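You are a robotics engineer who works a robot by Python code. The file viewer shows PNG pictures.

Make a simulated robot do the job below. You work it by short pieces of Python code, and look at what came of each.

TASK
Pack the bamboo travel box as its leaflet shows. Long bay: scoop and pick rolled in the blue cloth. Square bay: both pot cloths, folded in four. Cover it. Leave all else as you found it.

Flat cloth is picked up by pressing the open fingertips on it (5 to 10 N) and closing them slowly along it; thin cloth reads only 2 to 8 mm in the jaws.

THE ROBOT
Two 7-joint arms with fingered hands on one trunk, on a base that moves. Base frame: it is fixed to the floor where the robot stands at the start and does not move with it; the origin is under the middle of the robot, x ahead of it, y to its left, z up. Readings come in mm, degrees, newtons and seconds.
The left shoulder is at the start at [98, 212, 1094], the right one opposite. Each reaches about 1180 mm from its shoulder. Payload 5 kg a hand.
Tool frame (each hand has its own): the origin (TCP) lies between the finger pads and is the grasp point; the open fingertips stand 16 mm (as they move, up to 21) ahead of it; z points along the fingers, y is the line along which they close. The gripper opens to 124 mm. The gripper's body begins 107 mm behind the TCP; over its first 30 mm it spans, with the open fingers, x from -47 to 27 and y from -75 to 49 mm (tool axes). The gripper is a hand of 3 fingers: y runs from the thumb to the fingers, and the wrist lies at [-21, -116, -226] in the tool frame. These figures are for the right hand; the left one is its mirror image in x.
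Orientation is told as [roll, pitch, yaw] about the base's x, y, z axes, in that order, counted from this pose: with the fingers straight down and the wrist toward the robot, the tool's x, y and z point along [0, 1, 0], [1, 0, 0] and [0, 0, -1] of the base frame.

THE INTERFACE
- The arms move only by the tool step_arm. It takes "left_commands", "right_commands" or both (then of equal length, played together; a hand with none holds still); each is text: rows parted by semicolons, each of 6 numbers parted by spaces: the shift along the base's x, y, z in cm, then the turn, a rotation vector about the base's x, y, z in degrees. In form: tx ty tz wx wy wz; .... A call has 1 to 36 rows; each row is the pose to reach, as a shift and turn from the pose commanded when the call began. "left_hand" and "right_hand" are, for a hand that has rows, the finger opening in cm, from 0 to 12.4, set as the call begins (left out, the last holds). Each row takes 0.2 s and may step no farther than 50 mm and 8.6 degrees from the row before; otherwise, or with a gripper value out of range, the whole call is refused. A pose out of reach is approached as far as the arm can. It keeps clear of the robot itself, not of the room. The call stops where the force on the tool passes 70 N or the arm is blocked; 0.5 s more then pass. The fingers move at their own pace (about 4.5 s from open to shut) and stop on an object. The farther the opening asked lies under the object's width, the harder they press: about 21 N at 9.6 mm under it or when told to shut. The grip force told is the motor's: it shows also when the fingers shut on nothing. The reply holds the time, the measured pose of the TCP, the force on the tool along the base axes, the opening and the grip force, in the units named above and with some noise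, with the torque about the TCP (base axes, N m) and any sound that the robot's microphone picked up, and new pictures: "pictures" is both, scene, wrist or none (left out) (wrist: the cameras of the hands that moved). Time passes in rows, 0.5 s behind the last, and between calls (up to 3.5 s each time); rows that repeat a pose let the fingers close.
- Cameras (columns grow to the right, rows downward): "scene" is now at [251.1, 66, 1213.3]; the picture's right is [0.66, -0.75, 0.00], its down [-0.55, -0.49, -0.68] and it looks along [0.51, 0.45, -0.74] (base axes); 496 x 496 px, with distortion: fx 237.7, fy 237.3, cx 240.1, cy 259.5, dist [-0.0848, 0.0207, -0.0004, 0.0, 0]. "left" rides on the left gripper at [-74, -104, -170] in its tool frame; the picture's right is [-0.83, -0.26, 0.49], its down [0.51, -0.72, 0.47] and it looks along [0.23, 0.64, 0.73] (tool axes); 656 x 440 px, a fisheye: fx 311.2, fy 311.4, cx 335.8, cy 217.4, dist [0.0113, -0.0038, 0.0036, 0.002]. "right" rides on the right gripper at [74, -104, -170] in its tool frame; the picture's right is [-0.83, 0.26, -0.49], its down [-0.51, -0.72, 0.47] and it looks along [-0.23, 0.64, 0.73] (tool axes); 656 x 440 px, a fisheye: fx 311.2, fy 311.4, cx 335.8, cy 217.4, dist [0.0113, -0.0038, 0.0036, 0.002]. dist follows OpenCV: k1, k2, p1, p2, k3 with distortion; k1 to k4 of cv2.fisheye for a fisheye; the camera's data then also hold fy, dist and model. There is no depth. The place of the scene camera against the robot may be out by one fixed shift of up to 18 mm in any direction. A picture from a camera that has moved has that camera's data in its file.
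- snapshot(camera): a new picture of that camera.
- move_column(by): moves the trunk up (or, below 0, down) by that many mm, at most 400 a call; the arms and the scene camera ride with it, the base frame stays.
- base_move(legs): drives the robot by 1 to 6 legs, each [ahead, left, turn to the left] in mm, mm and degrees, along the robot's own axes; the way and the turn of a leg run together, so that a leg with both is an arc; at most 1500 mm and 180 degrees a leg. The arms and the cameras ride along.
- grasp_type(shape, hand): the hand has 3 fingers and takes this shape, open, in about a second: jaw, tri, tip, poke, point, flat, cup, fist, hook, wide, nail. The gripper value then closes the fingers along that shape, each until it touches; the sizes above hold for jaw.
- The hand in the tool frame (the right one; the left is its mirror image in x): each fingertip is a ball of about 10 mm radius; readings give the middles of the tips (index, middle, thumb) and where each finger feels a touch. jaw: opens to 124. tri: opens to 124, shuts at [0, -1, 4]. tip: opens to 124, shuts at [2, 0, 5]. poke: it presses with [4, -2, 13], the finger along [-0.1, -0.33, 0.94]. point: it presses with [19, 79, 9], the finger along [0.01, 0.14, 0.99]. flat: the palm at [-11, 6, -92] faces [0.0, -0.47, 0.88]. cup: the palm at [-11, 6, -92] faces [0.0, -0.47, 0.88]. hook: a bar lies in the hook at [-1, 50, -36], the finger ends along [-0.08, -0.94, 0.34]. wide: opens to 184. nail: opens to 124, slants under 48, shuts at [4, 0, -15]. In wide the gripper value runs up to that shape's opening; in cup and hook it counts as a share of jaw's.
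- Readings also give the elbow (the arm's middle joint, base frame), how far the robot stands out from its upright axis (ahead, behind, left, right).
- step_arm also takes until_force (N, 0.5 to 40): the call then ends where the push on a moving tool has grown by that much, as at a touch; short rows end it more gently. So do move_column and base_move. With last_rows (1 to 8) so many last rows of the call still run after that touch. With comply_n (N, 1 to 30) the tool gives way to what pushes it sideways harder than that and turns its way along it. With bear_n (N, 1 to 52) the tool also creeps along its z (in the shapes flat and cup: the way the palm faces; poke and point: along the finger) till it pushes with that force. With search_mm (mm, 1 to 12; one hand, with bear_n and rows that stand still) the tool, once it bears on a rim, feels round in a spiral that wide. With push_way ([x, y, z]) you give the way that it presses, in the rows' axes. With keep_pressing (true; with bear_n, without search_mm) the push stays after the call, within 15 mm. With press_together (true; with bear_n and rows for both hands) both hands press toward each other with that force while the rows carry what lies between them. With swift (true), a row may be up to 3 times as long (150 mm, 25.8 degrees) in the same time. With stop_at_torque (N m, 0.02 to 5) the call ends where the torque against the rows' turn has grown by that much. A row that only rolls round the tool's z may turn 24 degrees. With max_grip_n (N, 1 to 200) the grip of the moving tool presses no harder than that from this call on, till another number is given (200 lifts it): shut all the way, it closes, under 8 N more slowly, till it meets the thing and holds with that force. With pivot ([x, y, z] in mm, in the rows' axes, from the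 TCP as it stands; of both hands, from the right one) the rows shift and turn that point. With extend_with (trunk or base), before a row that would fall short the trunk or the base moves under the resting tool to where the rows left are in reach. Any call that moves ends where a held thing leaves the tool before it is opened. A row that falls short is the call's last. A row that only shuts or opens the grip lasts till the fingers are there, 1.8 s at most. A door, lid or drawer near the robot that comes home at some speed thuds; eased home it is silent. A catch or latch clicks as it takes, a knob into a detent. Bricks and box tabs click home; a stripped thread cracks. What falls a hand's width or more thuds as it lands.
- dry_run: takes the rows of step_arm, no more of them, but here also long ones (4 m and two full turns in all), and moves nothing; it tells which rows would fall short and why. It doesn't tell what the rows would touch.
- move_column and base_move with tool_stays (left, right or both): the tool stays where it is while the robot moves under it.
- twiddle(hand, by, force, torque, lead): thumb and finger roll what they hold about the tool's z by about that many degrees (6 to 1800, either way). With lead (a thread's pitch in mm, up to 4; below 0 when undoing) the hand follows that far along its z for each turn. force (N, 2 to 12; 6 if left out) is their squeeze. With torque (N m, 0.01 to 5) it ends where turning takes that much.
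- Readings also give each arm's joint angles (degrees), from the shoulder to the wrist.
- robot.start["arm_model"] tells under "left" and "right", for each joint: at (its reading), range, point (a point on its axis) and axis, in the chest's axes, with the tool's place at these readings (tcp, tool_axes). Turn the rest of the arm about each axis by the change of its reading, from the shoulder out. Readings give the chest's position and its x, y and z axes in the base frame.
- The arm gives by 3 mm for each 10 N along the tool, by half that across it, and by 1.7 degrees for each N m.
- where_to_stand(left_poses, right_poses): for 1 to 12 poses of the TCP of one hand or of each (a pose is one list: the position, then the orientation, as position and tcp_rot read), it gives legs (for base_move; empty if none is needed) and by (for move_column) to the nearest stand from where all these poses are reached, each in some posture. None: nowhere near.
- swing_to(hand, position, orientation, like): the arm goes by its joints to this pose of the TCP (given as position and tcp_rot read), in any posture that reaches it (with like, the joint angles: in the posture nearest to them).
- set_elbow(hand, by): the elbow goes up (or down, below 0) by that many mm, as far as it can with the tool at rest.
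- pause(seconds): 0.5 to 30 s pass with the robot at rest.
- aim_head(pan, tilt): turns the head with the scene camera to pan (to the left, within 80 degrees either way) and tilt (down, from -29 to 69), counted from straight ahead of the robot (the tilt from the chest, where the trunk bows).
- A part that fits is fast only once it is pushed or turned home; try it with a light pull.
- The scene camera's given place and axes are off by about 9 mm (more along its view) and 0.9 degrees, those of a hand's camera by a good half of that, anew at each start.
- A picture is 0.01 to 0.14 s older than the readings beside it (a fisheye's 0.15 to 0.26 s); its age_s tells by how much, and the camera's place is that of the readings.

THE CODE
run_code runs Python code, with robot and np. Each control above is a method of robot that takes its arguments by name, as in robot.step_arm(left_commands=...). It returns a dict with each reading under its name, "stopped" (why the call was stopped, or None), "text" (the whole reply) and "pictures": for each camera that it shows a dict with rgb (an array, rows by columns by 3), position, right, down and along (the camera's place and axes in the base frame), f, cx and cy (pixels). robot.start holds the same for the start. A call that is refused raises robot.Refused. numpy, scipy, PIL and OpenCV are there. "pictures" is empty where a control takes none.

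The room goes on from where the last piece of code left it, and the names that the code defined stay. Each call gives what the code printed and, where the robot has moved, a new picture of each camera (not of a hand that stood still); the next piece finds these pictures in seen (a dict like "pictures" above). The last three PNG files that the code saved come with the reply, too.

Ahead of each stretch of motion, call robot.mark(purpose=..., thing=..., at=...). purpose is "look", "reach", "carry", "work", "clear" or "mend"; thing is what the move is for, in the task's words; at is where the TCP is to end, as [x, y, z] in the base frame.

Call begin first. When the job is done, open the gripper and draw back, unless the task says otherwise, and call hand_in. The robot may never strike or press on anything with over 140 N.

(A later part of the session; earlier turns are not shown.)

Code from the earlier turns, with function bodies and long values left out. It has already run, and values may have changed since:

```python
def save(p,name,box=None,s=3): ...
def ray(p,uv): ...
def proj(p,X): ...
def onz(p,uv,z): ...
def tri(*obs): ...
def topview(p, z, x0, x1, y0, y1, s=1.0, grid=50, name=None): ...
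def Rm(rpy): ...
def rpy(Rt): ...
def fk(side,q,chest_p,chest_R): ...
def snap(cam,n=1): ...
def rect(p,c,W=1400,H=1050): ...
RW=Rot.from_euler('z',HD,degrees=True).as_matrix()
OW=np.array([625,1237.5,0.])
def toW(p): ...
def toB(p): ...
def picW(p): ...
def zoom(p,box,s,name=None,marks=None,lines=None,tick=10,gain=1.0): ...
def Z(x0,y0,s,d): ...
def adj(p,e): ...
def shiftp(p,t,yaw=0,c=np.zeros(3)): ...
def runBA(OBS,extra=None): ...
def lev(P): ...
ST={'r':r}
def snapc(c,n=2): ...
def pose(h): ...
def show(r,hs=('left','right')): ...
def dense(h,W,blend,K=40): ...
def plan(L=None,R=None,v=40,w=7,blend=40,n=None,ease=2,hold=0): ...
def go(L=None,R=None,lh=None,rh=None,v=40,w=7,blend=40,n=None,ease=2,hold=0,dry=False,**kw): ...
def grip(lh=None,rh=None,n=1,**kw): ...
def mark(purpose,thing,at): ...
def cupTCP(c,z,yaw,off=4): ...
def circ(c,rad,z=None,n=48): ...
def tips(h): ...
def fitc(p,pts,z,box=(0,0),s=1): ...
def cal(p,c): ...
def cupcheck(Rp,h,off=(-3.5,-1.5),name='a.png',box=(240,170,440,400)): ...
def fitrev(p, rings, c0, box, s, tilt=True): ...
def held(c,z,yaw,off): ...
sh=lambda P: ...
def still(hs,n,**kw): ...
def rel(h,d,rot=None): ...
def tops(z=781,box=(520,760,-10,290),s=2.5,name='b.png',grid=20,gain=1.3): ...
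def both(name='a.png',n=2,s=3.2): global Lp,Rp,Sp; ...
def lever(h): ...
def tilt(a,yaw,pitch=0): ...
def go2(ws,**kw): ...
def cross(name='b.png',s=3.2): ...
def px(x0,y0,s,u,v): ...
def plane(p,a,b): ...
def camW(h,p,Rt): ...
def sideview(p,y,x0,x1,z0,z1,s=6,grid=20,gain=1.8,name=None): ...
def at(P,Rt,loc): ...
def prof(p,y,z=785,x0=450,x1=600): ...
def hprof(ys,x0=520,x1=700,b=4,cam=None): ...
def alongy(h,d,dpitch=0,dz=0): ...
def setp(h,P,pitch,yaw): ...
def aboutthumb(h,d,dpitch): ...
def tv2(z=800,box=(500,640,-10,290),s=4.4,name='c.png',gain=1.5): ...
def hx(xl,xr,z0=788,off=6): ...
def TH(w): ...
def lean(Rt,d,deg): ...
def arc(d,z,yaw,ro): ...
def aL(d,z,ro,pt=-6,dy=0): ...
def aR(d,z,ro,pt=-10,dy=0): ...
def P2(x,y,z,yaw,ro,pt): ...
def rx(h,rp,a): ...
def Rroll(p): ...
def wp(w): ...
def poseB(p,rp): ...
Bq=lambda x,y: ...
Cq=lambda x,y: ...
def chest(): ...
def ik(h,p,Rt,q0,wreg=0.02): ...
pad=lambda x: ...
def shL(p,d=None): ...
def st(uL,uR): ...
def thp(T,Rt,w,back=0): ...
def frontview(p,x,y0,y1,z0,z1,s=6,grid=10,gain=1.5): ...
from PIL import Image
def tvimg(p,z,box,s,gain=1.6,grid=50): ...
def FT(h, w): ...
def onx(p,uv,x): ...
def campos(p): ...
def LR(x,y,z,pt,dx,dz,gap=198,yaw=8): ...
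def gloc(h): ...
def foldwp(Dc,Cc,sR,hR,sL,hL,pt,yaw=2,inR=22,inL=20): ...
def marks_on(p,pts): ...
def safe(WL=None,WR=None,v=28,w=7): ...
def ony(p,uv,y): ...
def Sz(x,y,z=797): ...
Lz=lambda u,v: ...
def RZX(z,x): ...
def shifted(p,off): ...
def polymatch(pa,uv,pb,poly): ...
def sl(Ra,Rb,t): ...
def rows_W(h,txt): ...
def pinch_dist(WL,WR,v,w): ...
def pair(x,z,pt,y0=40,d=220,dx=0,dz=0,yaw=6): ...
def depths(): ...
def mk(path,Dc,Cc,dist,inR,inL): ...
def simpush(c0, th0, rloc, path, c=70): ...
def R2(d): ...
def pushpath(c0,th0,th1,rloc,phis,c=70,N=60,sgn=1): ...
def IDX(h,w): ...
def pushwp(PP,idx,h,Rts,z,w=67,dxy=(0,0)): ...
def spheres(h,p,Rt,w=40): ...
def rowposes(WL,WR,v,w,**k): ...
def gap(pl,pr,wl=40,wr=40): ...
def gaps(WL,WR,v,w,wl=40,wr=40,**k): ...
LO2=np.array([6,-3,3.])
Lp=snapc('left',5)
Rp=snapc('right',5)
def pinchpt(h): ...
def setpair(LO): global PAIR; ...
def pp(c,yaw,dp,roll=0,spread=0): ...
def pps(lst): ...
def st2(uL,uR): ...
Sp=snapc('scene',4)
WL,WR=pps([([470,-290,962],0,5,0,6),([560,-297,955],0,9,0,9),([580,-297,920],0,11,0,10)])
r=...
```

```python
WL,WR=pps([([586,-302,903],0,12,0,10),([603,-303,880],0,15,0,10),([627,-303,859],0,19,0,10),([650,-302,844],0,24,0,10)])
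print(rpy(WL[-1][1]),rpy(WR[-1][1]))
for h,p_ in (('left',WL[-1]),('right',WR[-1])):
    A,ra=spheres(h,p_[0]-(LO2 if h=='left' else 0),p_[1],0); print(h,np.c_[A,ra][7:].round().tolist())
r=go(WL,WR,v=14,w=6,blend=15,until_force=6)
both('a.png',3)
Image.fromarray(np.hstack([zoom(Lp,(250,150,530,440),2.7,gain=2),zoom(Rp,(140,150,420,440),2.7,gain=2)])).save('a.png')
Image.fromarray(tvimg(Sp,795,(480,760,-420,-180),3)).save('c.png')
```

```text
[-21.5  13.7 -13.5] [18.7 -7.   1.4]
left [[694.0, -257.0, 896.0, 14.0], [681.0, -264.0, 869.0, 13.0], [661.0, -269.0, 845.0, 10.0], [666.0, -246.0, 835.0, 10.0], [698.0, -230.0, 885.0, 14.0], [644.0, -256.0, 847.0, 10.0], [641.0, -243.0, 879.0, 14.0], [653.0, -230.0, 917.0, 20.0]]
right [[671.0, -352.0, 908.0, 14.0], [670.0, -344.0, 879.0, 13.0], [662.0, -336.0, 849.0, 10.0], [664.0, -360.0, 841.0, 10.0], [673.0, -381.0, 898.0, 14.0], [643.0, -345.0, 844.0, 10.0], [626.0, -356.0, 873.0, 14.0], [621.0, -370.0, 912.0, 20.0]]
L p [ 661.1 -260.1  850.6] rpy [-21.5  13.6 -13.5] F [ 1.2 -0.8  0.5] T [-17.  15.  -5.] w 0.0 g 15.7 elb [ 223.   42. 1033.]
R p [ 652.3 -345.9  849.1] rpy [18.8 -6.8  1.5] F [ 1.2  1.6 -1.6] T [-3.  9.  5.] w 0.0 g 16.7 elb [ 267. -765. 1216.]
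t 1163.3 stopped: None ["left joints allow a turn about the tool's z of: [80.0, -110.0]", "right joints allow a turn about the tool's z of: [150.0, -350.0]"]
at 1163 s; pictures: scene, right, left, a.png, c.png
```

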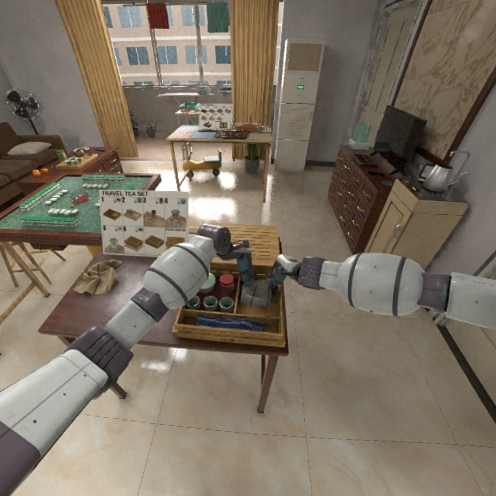

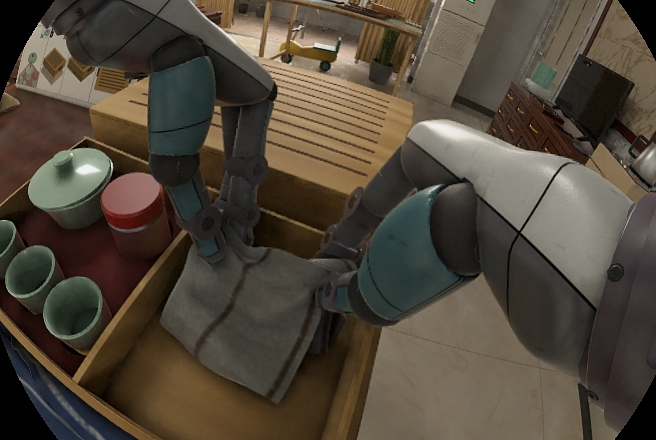

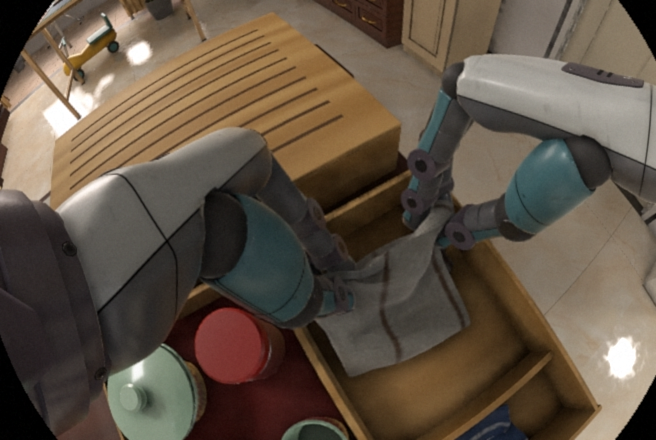

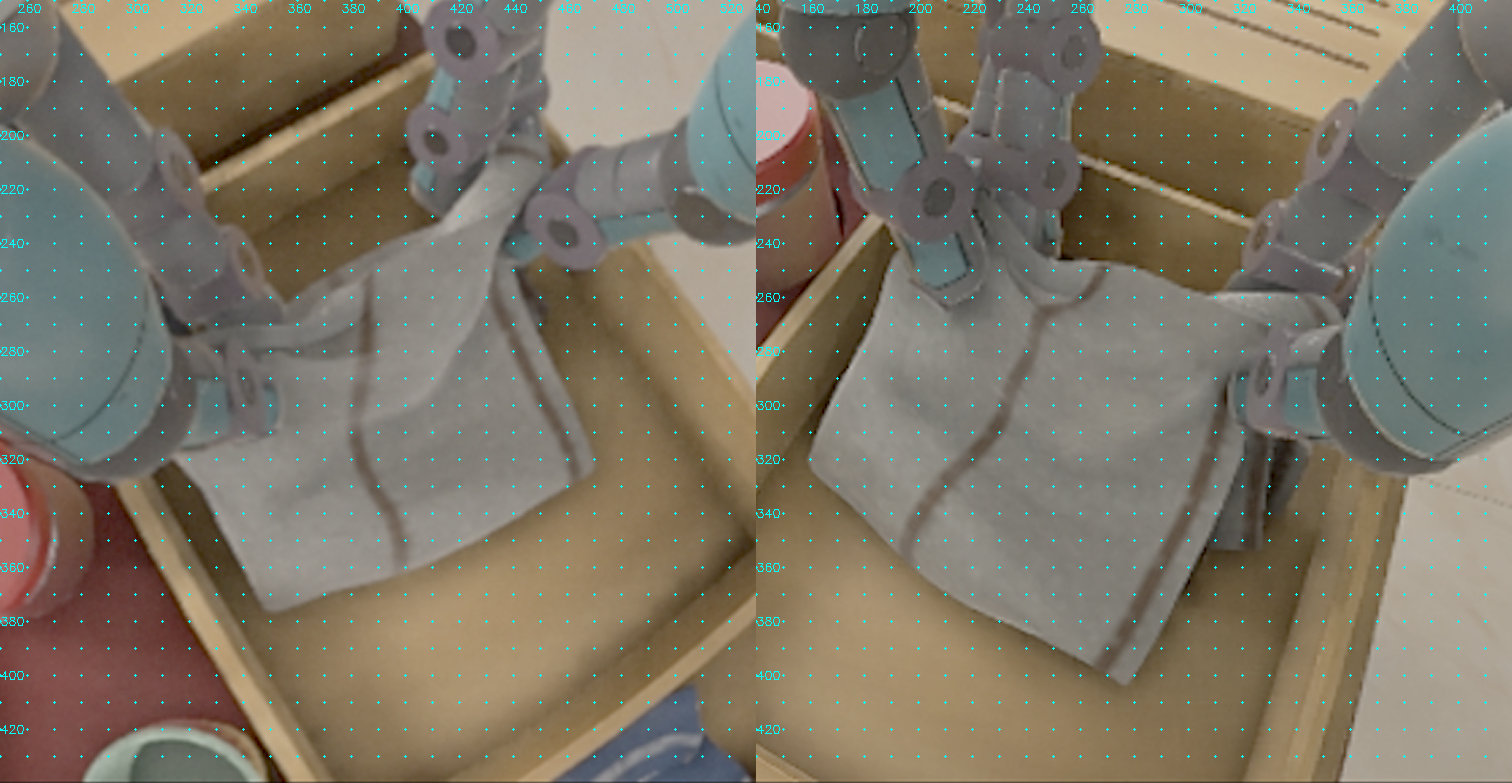

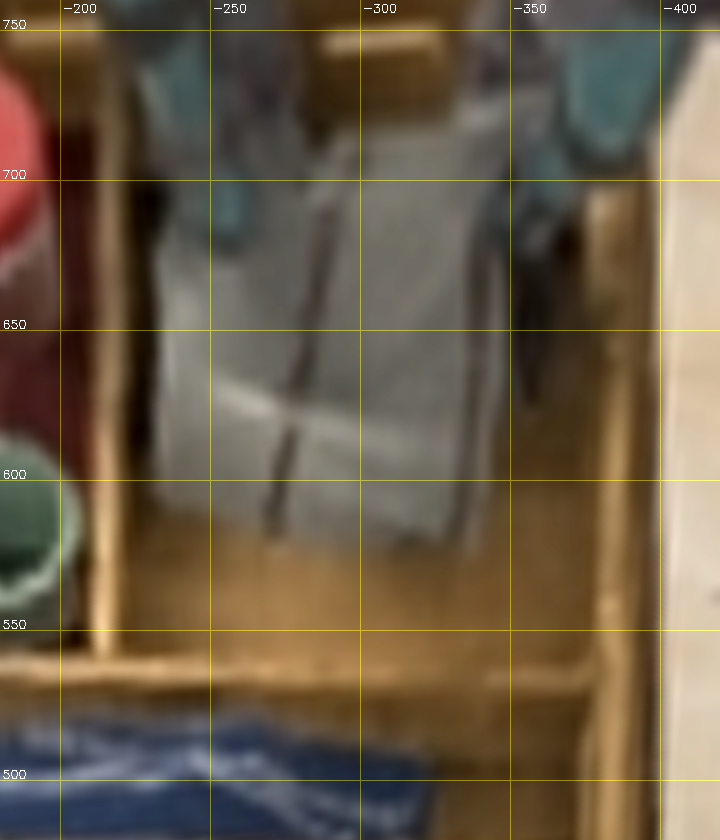

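```python
Lp=snapc('left',5); Rp=snapc('right',5)
Image.fromarray(np.hstack([zoom(Lp,(400,190,490,330),6,gain=2.6),zoom(Rp,(260,270,370,410),6,gain=2.6)])).save('a.png')
for z_ in (790,800,810): print(z_,[onz(Rp,uv,z_).round() for uv in ((277,403),(326,353),(308,352),(343,318),(159,321))])
```

```text
790 [array([ 569., -337.,  790.]), array([ 620., -359.,  790.]), array([ 616., -345.,  790.]), array([ 656., -364.,  790.]), array([ 588., -228.,  790.])]
800 [array([ 567., -337.,  800.]), array([ 616., -358.,  800.]), array([ 612., -345.,  800.]), array([ 650., -363.,  800.]), array([ 585., -233.,  800.])]
810 [array([ 565., -337.,  810.]), array([ 612., -357.,  810.]), array([ 608., -345.,  810.]), array([ 644., -361.,  810.]), array([ 582., -238.,  810.])]
at 1163 s; pictures: a.png
```

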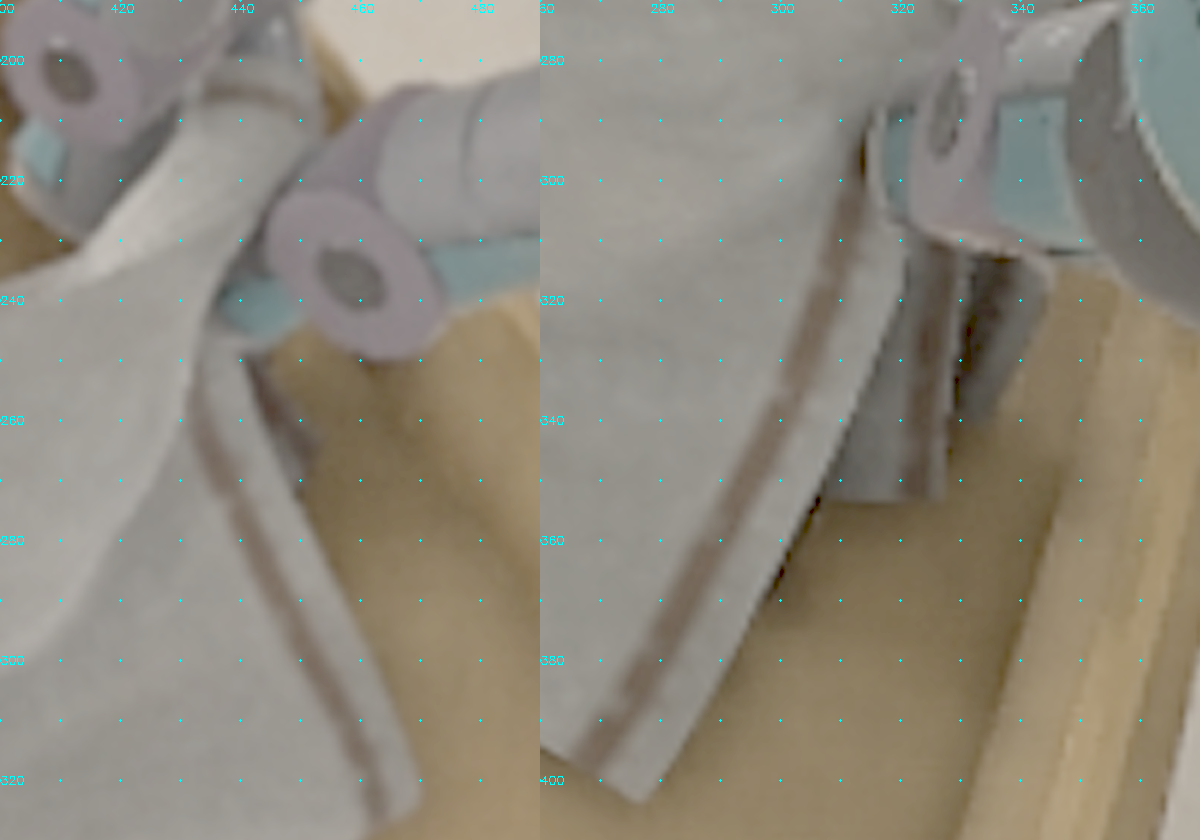

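```python
def pp2(c,yaw,dp,roll=0,spread=0,tw=0):
    l,_=pp(c,yaw,dp-tw/2,roll,spread); _,r_=pp(c,yaw,dp+tw/2,roll,spread); return l,r_
def pps2(lst):
    o=[pp2(*a) for a in lst]; return [a for a,b in o],[b for a,b in o]
WL,WR=pps2([([632,-302,878],0,32,0,10,6),([598,-302,914],0,42,0,10,12),([562,-302,926],0,48,0,10,16)])
print(gaps(WL,WR,20,6,3,3)[-1],rpy(WL[-1][1]),rpy(WR[-1][1]))
if safe(WL,WR,20,6):
    mark('mend','grey pot cloth',WR[-1][0])
    r=go(WL,WR,v=18,w=6,blend=20)
    both('a.png',3)
    Image.fromarray(np.hstack([zoom(Lp,(250,150,530,440),2.7,gain=2.2),zoom(Rp,(140,150,420,440),2.7,gain=2.2)])).save('a.png')
    Image.fromarray(zoom(Sp,(215,255,305,345),9,gain=1.8,tick=0)).save('c.png')
```

```text
(34, 0, 0) [-25.7  29.2 -15.1] [19.5 25.   1.6]
L p [ 574.5 -260.5  931.5] rpy [-25.9  29.1 -15.2] F [ 1.4 -0.4 -0.6] T [-23.  18.  -2.] w 0.0 g 15.9 elb [ 225.   64. 1044.]
R p [ 567.8 -347.1  928.7] rpy [19.4 25.1  1.2] F [ 0.7  2.2 -0.8] T [-22.  13.   6.] w 0.0 g 16.5 elb [ 293. -768. 1315.]
t 1165.8 stopped: None ["left joints allow a turn about the tool's z of: [110.0, -120.0]", "right joints allow a turn about the tool's z of: [160.0, -150.0]"]
at 1166 s; pictures: scene, right, left, a.png, c.png
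```

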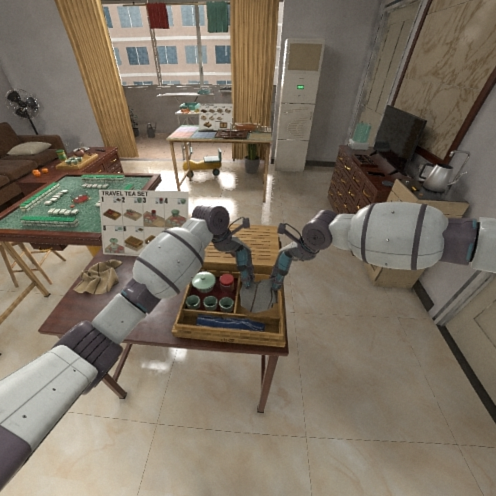

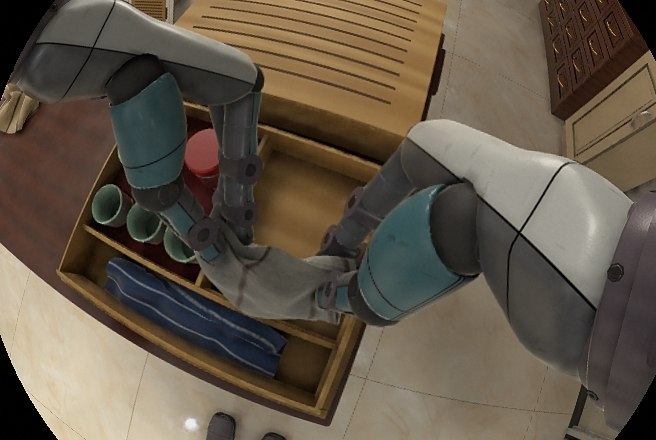

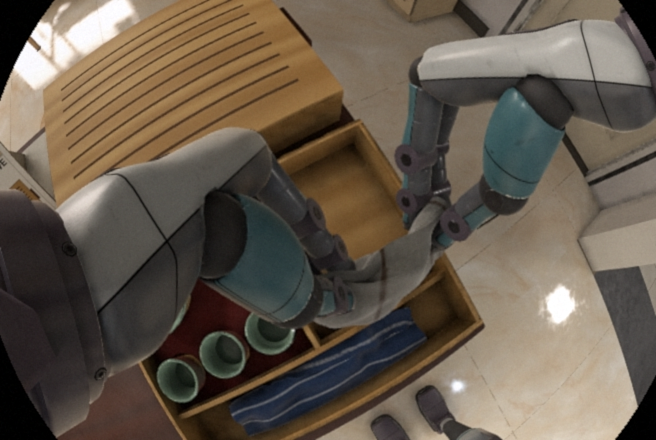

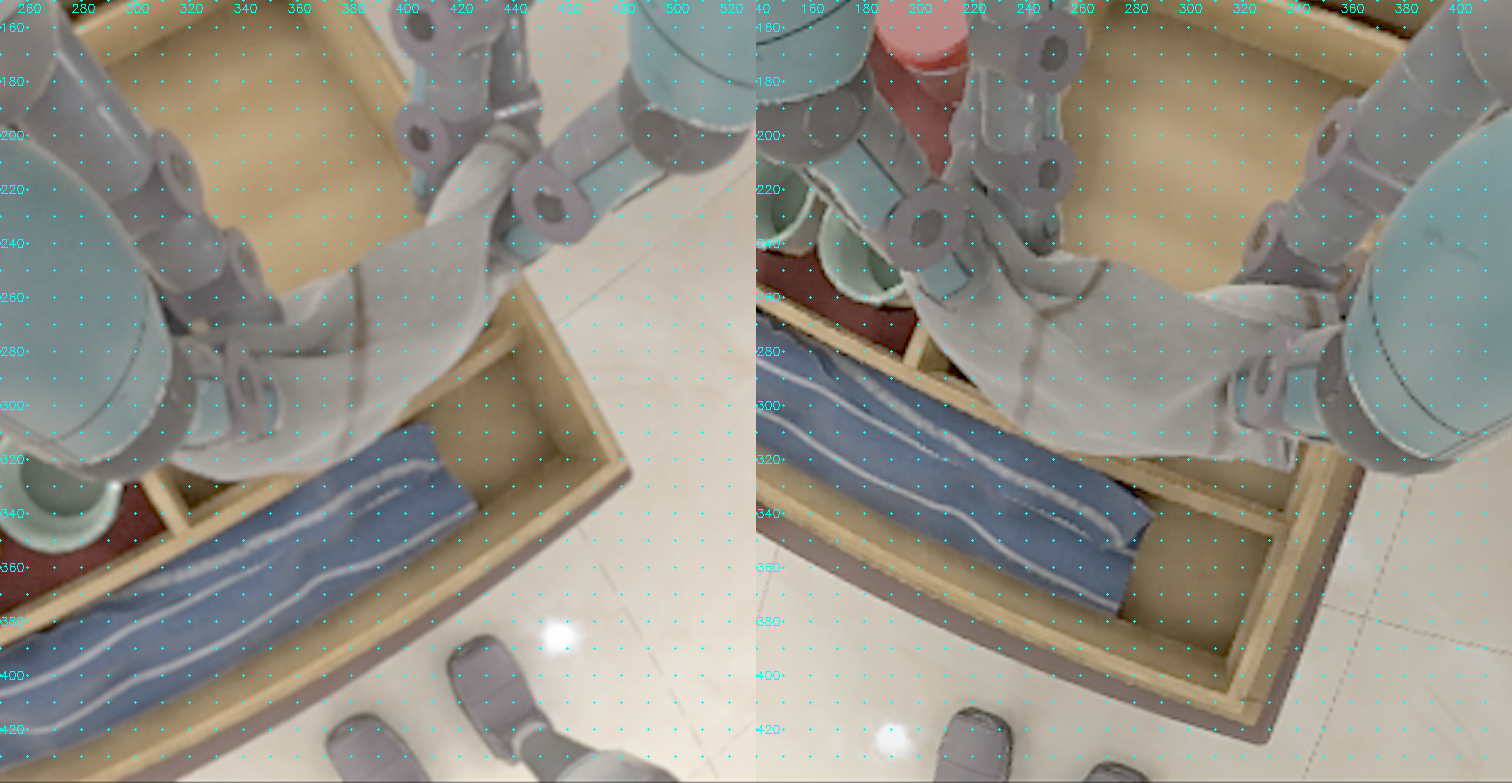

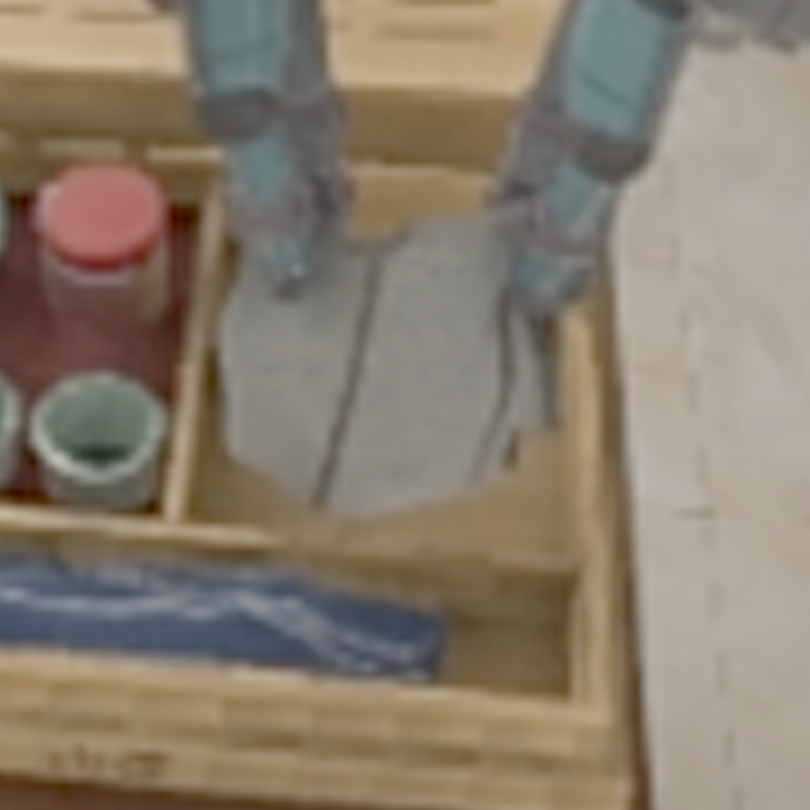

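```python
print([onz(Rp,(336,324),z_).round() for z_ in (810,830,850)])
WL,WR=pps2([([565,-301,902],0,48,0,10,16),([581,-301,880],0,47,0,10,16),([616,-301,861],0,43,0,10,16),([652,-301,845],0,36,0,10,16)])
print(rpy(WL[-1][1]),rpy(WR[-1][1]))
for h,p_ in (('left',WL[-1]),('right',WR[-1])):
    A,ra=spheres(h,p_[0]-(LO2 if h=='left' else 0),p_[1],0); print(h,np.c_[A,ra][7:12].round().tolist())
mark('carry','grey pot cloth',WR[-1][0])
r=go(WL,WR,v=13,w=6,blend=15)
both('a.png',3)
Image.fromarray(np.hstack([zoom(Lp,(250,150,530,440),2.7,gain=2.2),zoom(Rp,(140,150,420,440),2.7,gain=2.2)])).save('a.png')
Image.fromarray(tvimg(Sp,795,(480,760,-420,-180),3)).save('c.png')
```

```text
[array([ 529., -367.,  810.]), array([ 530., -365.,  830.]), array([ 531., -363.,  850.])]
[-22.5  17.6 -13.8] [19.2 13.   1.5]
left [[700.0, -256.0, 894.0, 14.0], [684.0, -263.0, 868.0, 13.0], [663.0, -268.0, 845.0, 10.0], [667.0, -245.0, 835.0, 10.0], [703.0, -229.0, 883.0, 14.0]]
right [[694.0, -351.0, 898.0, 14.0], [682.0, -343.0, 871.0, 13.0], [665.0, -335.0, 846.0, 10.0], [665.0, -359.0, 837.0, 10.0], [692.0, -380.0, 888.0, 14.0]]
L p [ 663.8 -259.5  851.9] rpy [-22.3  18.1 -13.9] F [ 1.5 -0.4  0.3] T [-23.  19.  -6.] w 0.0 g 15.8 elb [ 239.   33. 1046.]
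R p [ 656.  -345.4  849.1] rpy [19.3 12.7  1.8] F [ 0.8  2.1 -1.1] T [-13.  14.   3.] w 0.0 g 15.4 elb [ 310. -725. 1267.]
t 1169.3 stopped: None ["left joints allow a turn about the tool's z of: [70.0, -100.0]", "right joints allow a turn about the tool's z of: [120.0, -20.0]"]
at 1169 s; pictures: scene, right, left, a.png, c.png
```

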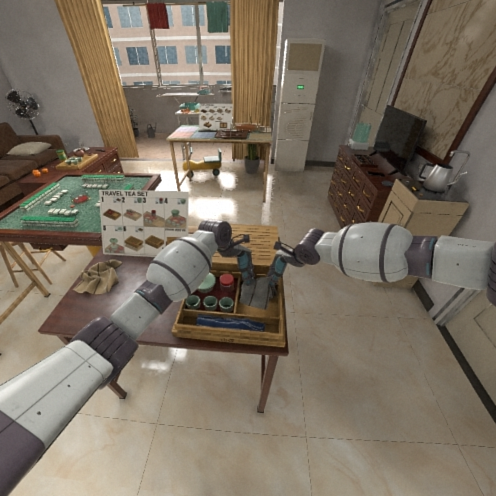

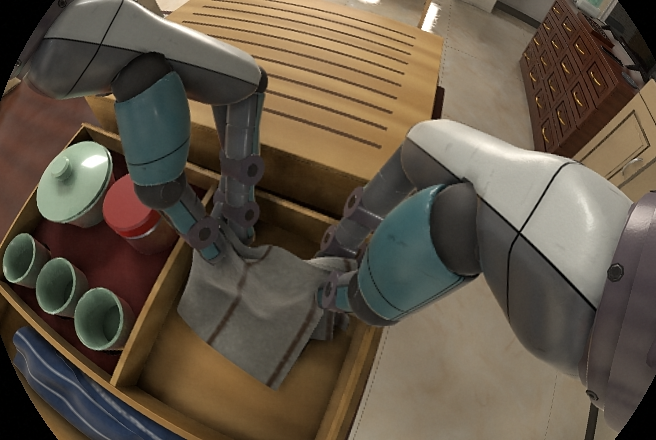

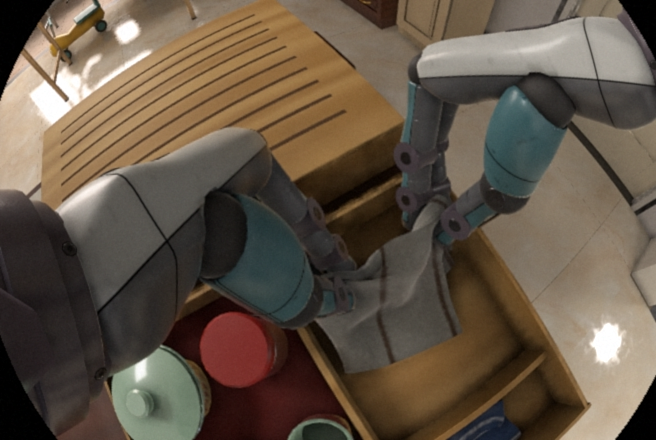

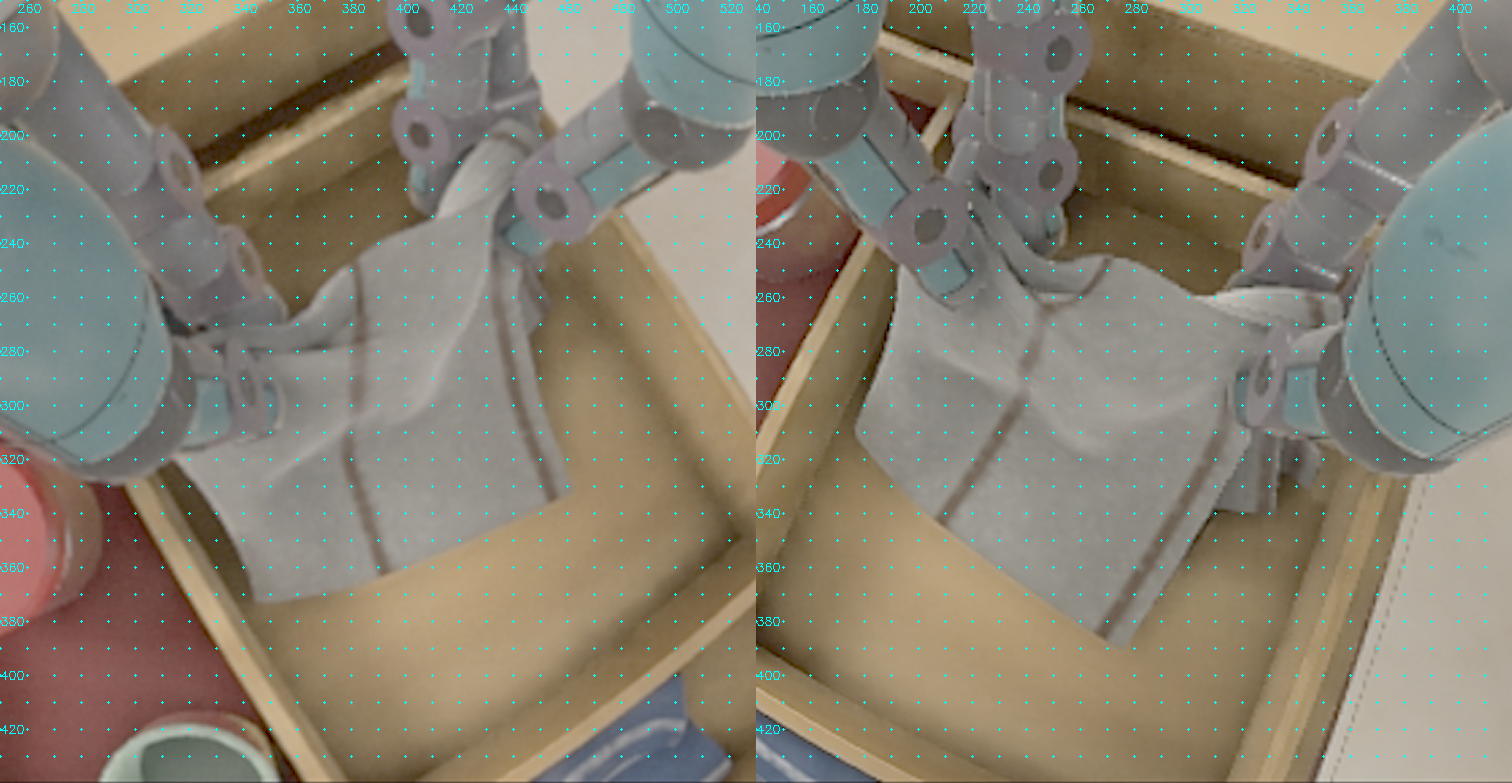

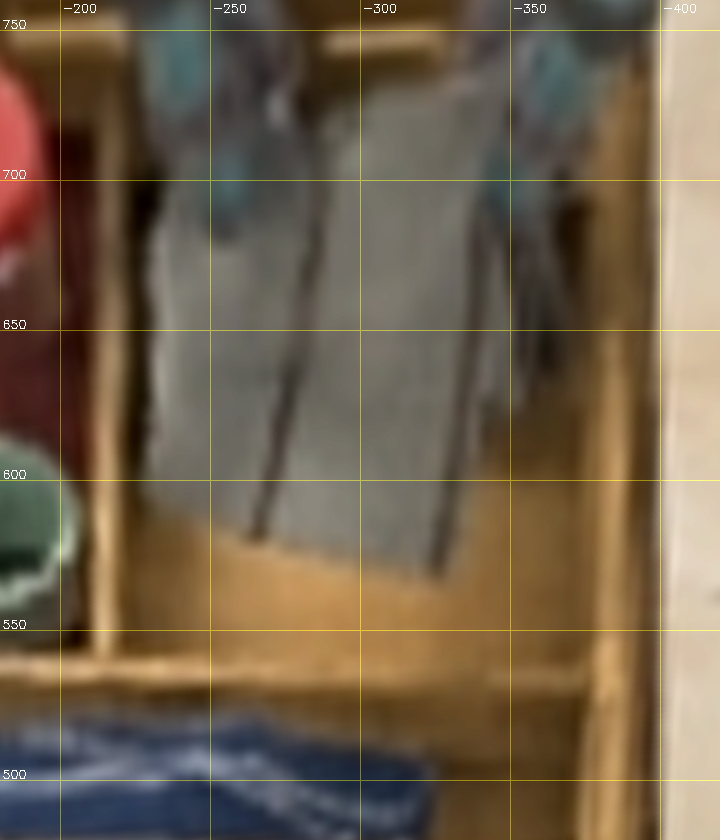

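```python
Lp=snapc('left',8); Rp=snapc('right',8)
Image.fromarray(np.hstack([zoom(Lp,(420,225,475,340),7.5,gain=2.6),zoom(Rp,(262,285,362,400),7.5,gain=2.6)])).save('a.png')
for z_ in (790,800): print(z_,[onz(Rp,uv,z_).round() for uv in ((276,391),(324,339),(332,337),(346,330),(176,311))])
```

```text
790 [array([ 562., -332.,  790.]), array([ 617., -354.,  790.]), array([ 621., -360.,  790.]), array([ 631., -369.,  790.]), array([ 589., -227.,  790.])]
800 [array([ 563., -333.,  800.]), array([ 616., -353.,  800.]), array([ 620., -359.,  800.]), array([ 629., -368.,  800.]), array([ 589., -232.,  800.])]
at 1169 s; pictures: a.png
```

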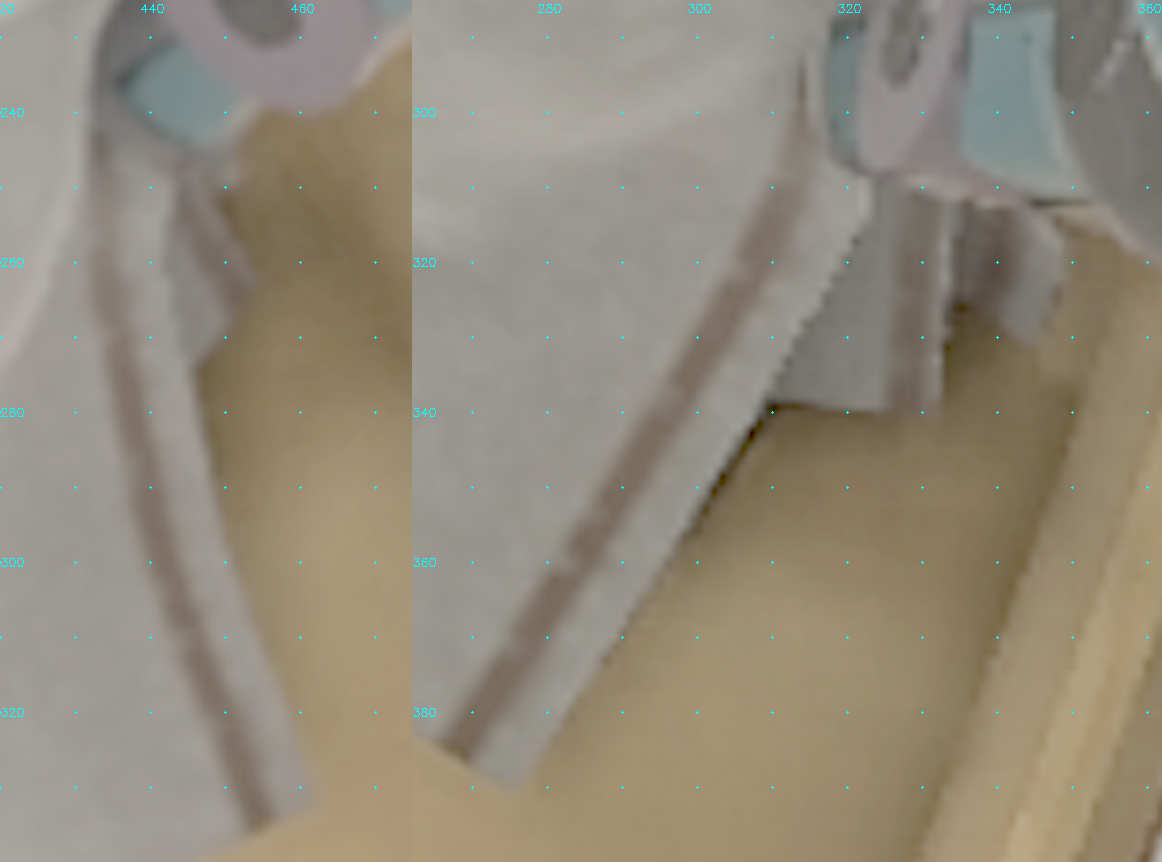

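```python
WL,WR=pps2([([650,-301,841],0,32,0,10,16),([649,-301,842],0,26,0,10,16),([651,-301,862],0,20,0,12,16),([640,-301,905],0,12,0,16,18)])
print(gaps(WL,WR,20,6,34,34),rpy(WL[-1][1]),rpy(WR[-1][1]))
mark('clear','grey pot cloth',WR[-1][0])
r=go(WL,WR,lh=36,rh=36,v=np.array([1.5,1.0,10,18]),w=np.float64(4),blend=4,ease=1)
both('a.png',3)
Image.fromarray(np.hstack([zoom(Lp,(250,150,530,440),2.7,gain=2.2),zoom(Rp,(140,150,420,440),2.7,gain=2.2)])).save('a.png')
Image.fromarray(np.hstack([tvimg(Sp,795,(480,760,-420,-180),2.6),tvimg(Rp,795,(480,760,-420,-180),2.6)])).save('c.png')
```

```text
[(34, 0, 0), (34, 0, 0), (34, 0, 0), (35, 0, 0), (36, 0, 0), (37, 0, 0), (38, 0, 0), (38, 0, 0)] [-16.7  -6.7 -13.2] [ 18.6 -10.    1.5]
L p [ 649.4 -256.1  912.3] rpy [-16.6  -6.8 -13. ] F [1.  0.4 0.3] T [ -5.  15. -12.] w 36.4 g 0.0 elb [ 168.   88. 1005.]
R p [ 643.1 -348.   910. ] rpy [18.8 -9.7  1.1] F [ 1.1  0.3 -0.6] T [1. 9. 5.] w 34.9 g 0.1 elb [ 260. -788. 1243.]
t 1172.7 stopped: None ["left joints allow a turn about the tool's z of: [180.0, -100.0]", "right joints allow a turn about the tool's z of: [130.0, -350.0]"]
at 1173 s; pictures: scene, right, left, a.png, c.png
```

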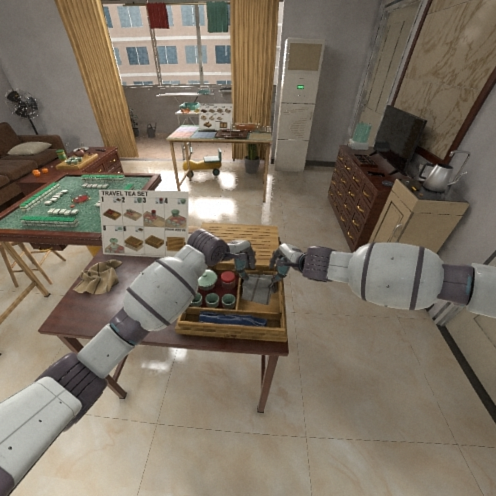

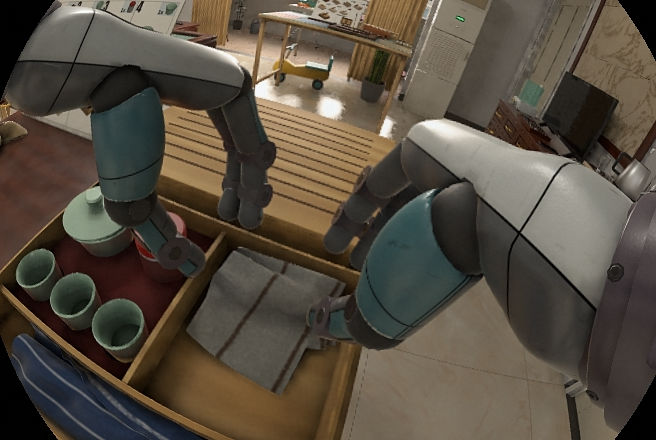

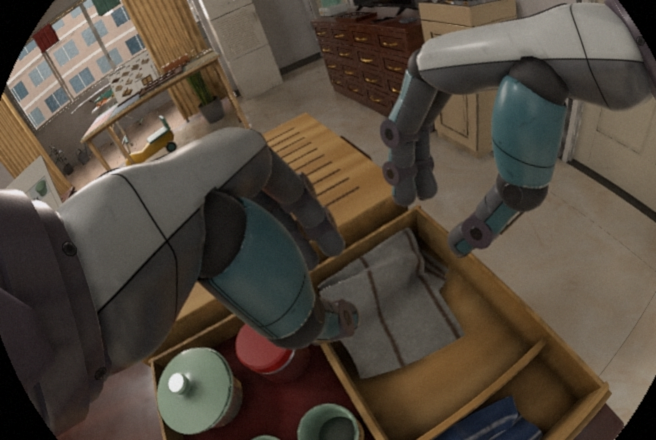

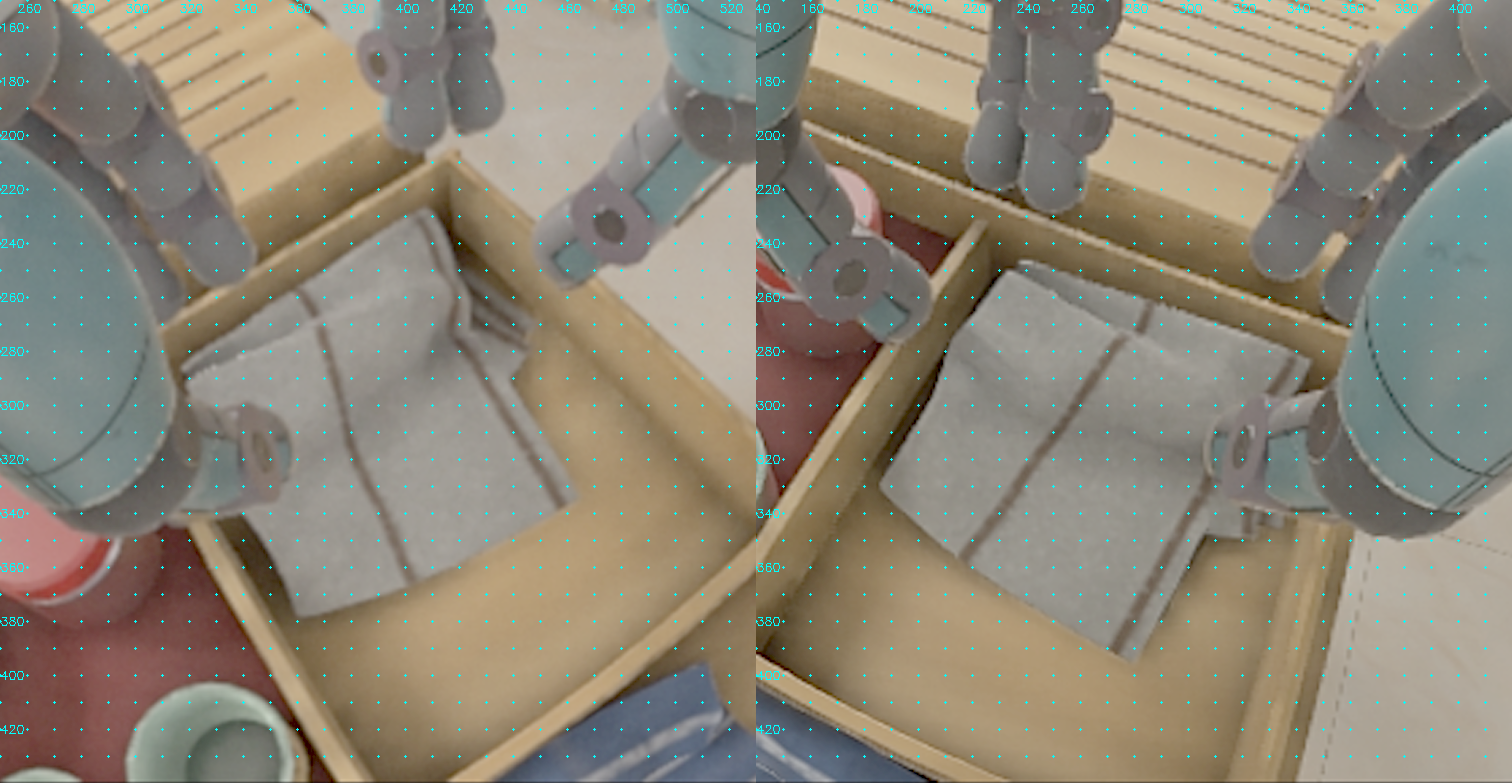

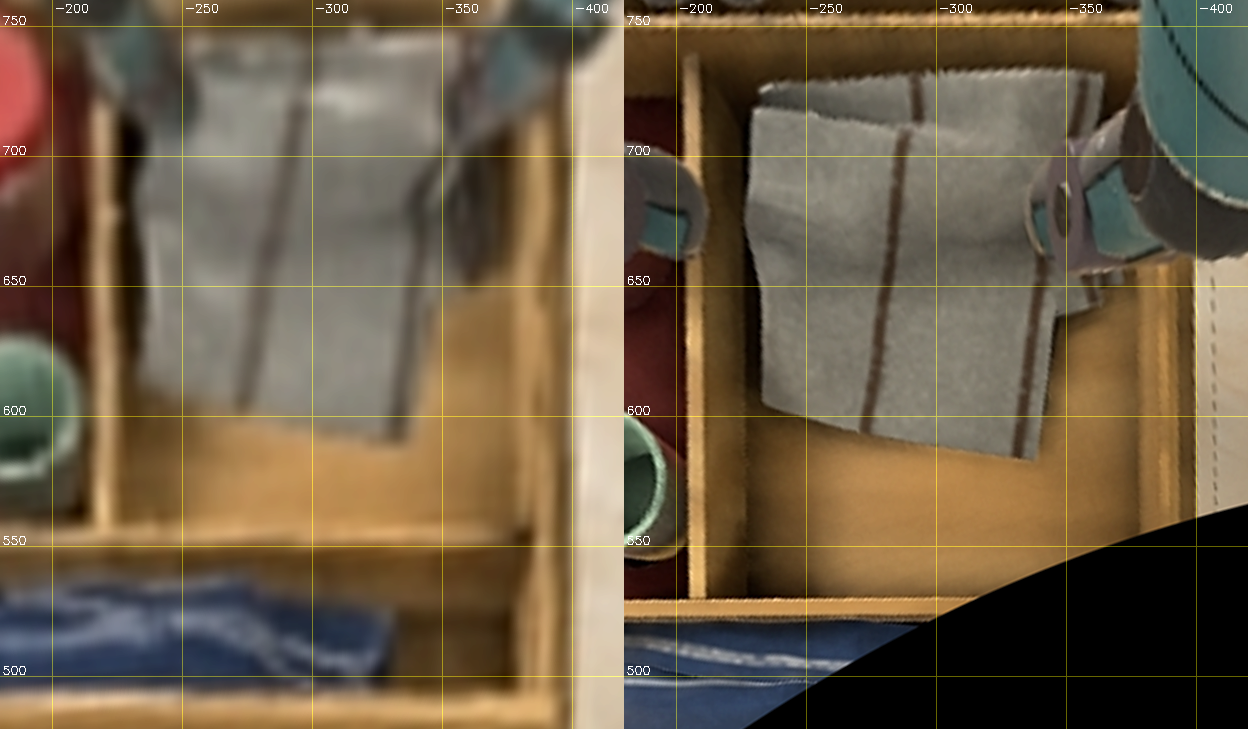

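```python
Sp=snapc('scene',5)
Image.fromarray(tvimg(Sp,828,(390,800,-420,20),2.5)).save('c.png')
Ls=shifted(Lp,-LO2)
print('R divider corner',onz(Rp,(125,381),824),'far T',onz(Rp,(224,232),824))
print('L near right corner',onz(Ls,(606,386),832),'far right',onz(Ls,(418,207),832),'div/right wall',onz(Ls,(541,343),824))
print(ST['r']['text'][-700:])
```

```text
R divider corner [ 528.5 -222.   824. ] far T [ 714.1 -219.9  824. ]
L near right corner [ 469.4 -394.2  832. ] far right [ 735.9 -391.6  832. ] div/right wall [ 539.1 -381.6  824. ]

right_ft_torque: [0.09, 0.01, 0.05]
right_gripper_width: 34.9
right_gripper_force: 0.1
right_shape: jaw
right_fingertips: [[8.8, 28.6, 4.5], [-15.4, 27.7, 5.2], [-0.6, -29.2, 3.4]]
right_joint angles: [80.3, 42.4, -98.4, 98.5, 23.4, -40.3, 93.7]
right_elbow: [-93.1, 822.0, 1243.1]
left joints allow a turn about the tool's z of: [180.0, -100.0]
right joints allow a turn about the tool's z of: [130.0, -350.0]
trunk travel left (down, up): [-554.0, 10.0]
robot x, y, heading: [324.9, 1285.6, -78.1]
stands out: [840.0, 260.0, 460.0, 600.0]
chest position: [325.0, 1294.9, 1373.7]
chest axes: [[0.2072, -0.9652, -0.1596], [0.9777, 0.2099, 0.0], [0.0335, -0.1561, 0.9872]]
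head pan, tilt: [5.0, 41.9]
at 1173 s; pictures: c.png
```

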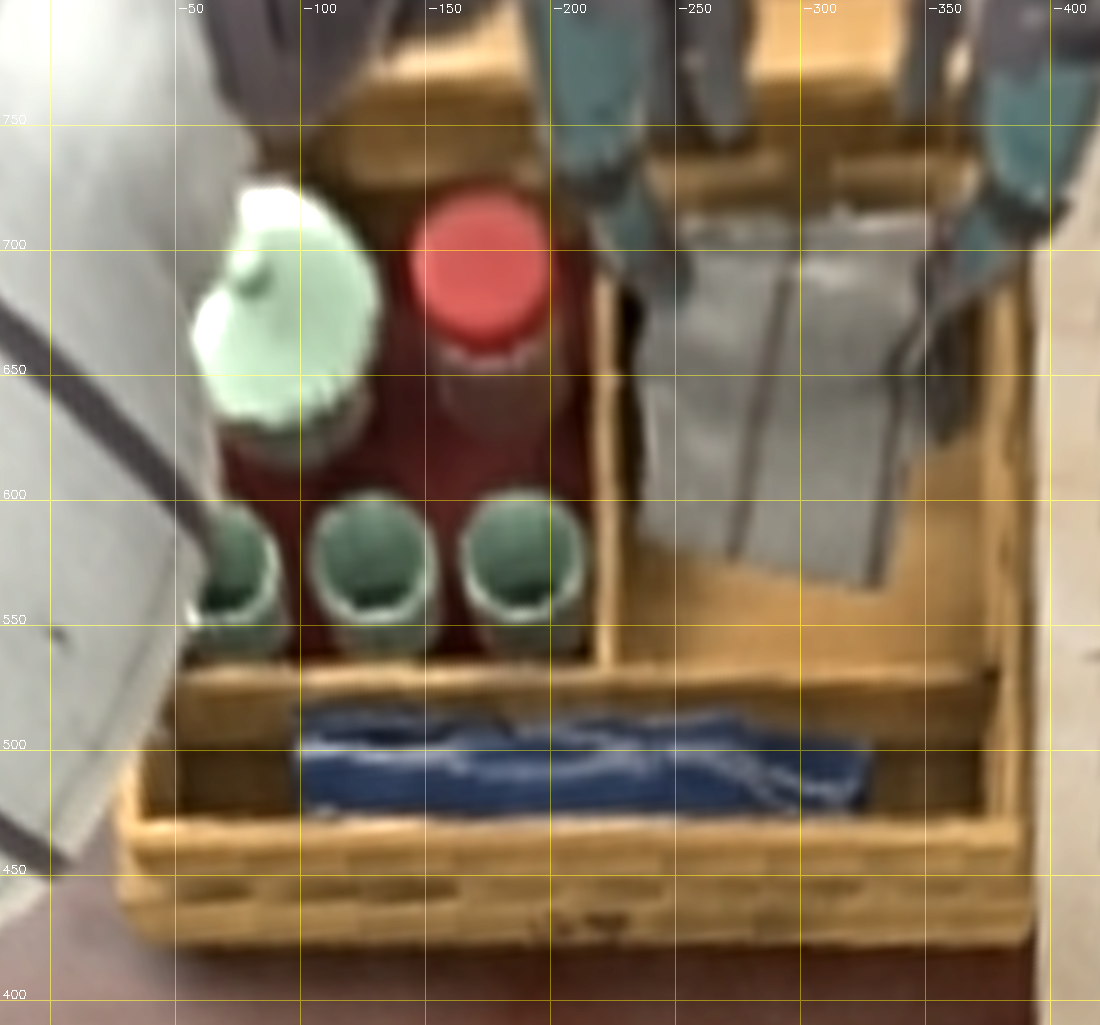

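```python
mark('mend','grey pot cloth',[635,-345,805])
r=robot.grasp_type(shape='tip',hand='left'); show(r,['left'])
print(r['left_fingertips'],r['left_shape'])
both('a.png',3)
Image.fromarray(np.hstack([zoom(Lp,(200,120,560,440),2.2,gain=2.2),zoom(Rp,(60,40,420,360),2.2,gain=2.2)])).save('a.png')
Image.fromarray(tvimg(Lp,796,(520,780,-420,-190),3.5)).save('c.png')
```

```text
L p [ 649.4 -256.1  912.5] rpy [-16.6  -6.8 -13. ] F [1.  0.6 0.2] T [ -8.  15. -14.] w 120.1 g 0.1 elb [ 168.   88. 1005.]
t 1173.6 stopped: None []
[[0.8, 70.2, 4.4], [13.4, -4.2, -51.5], [0.1, -72.7, 1.8]] tip
at 1174 s; pictures: scene, left, a.png, c.png
```

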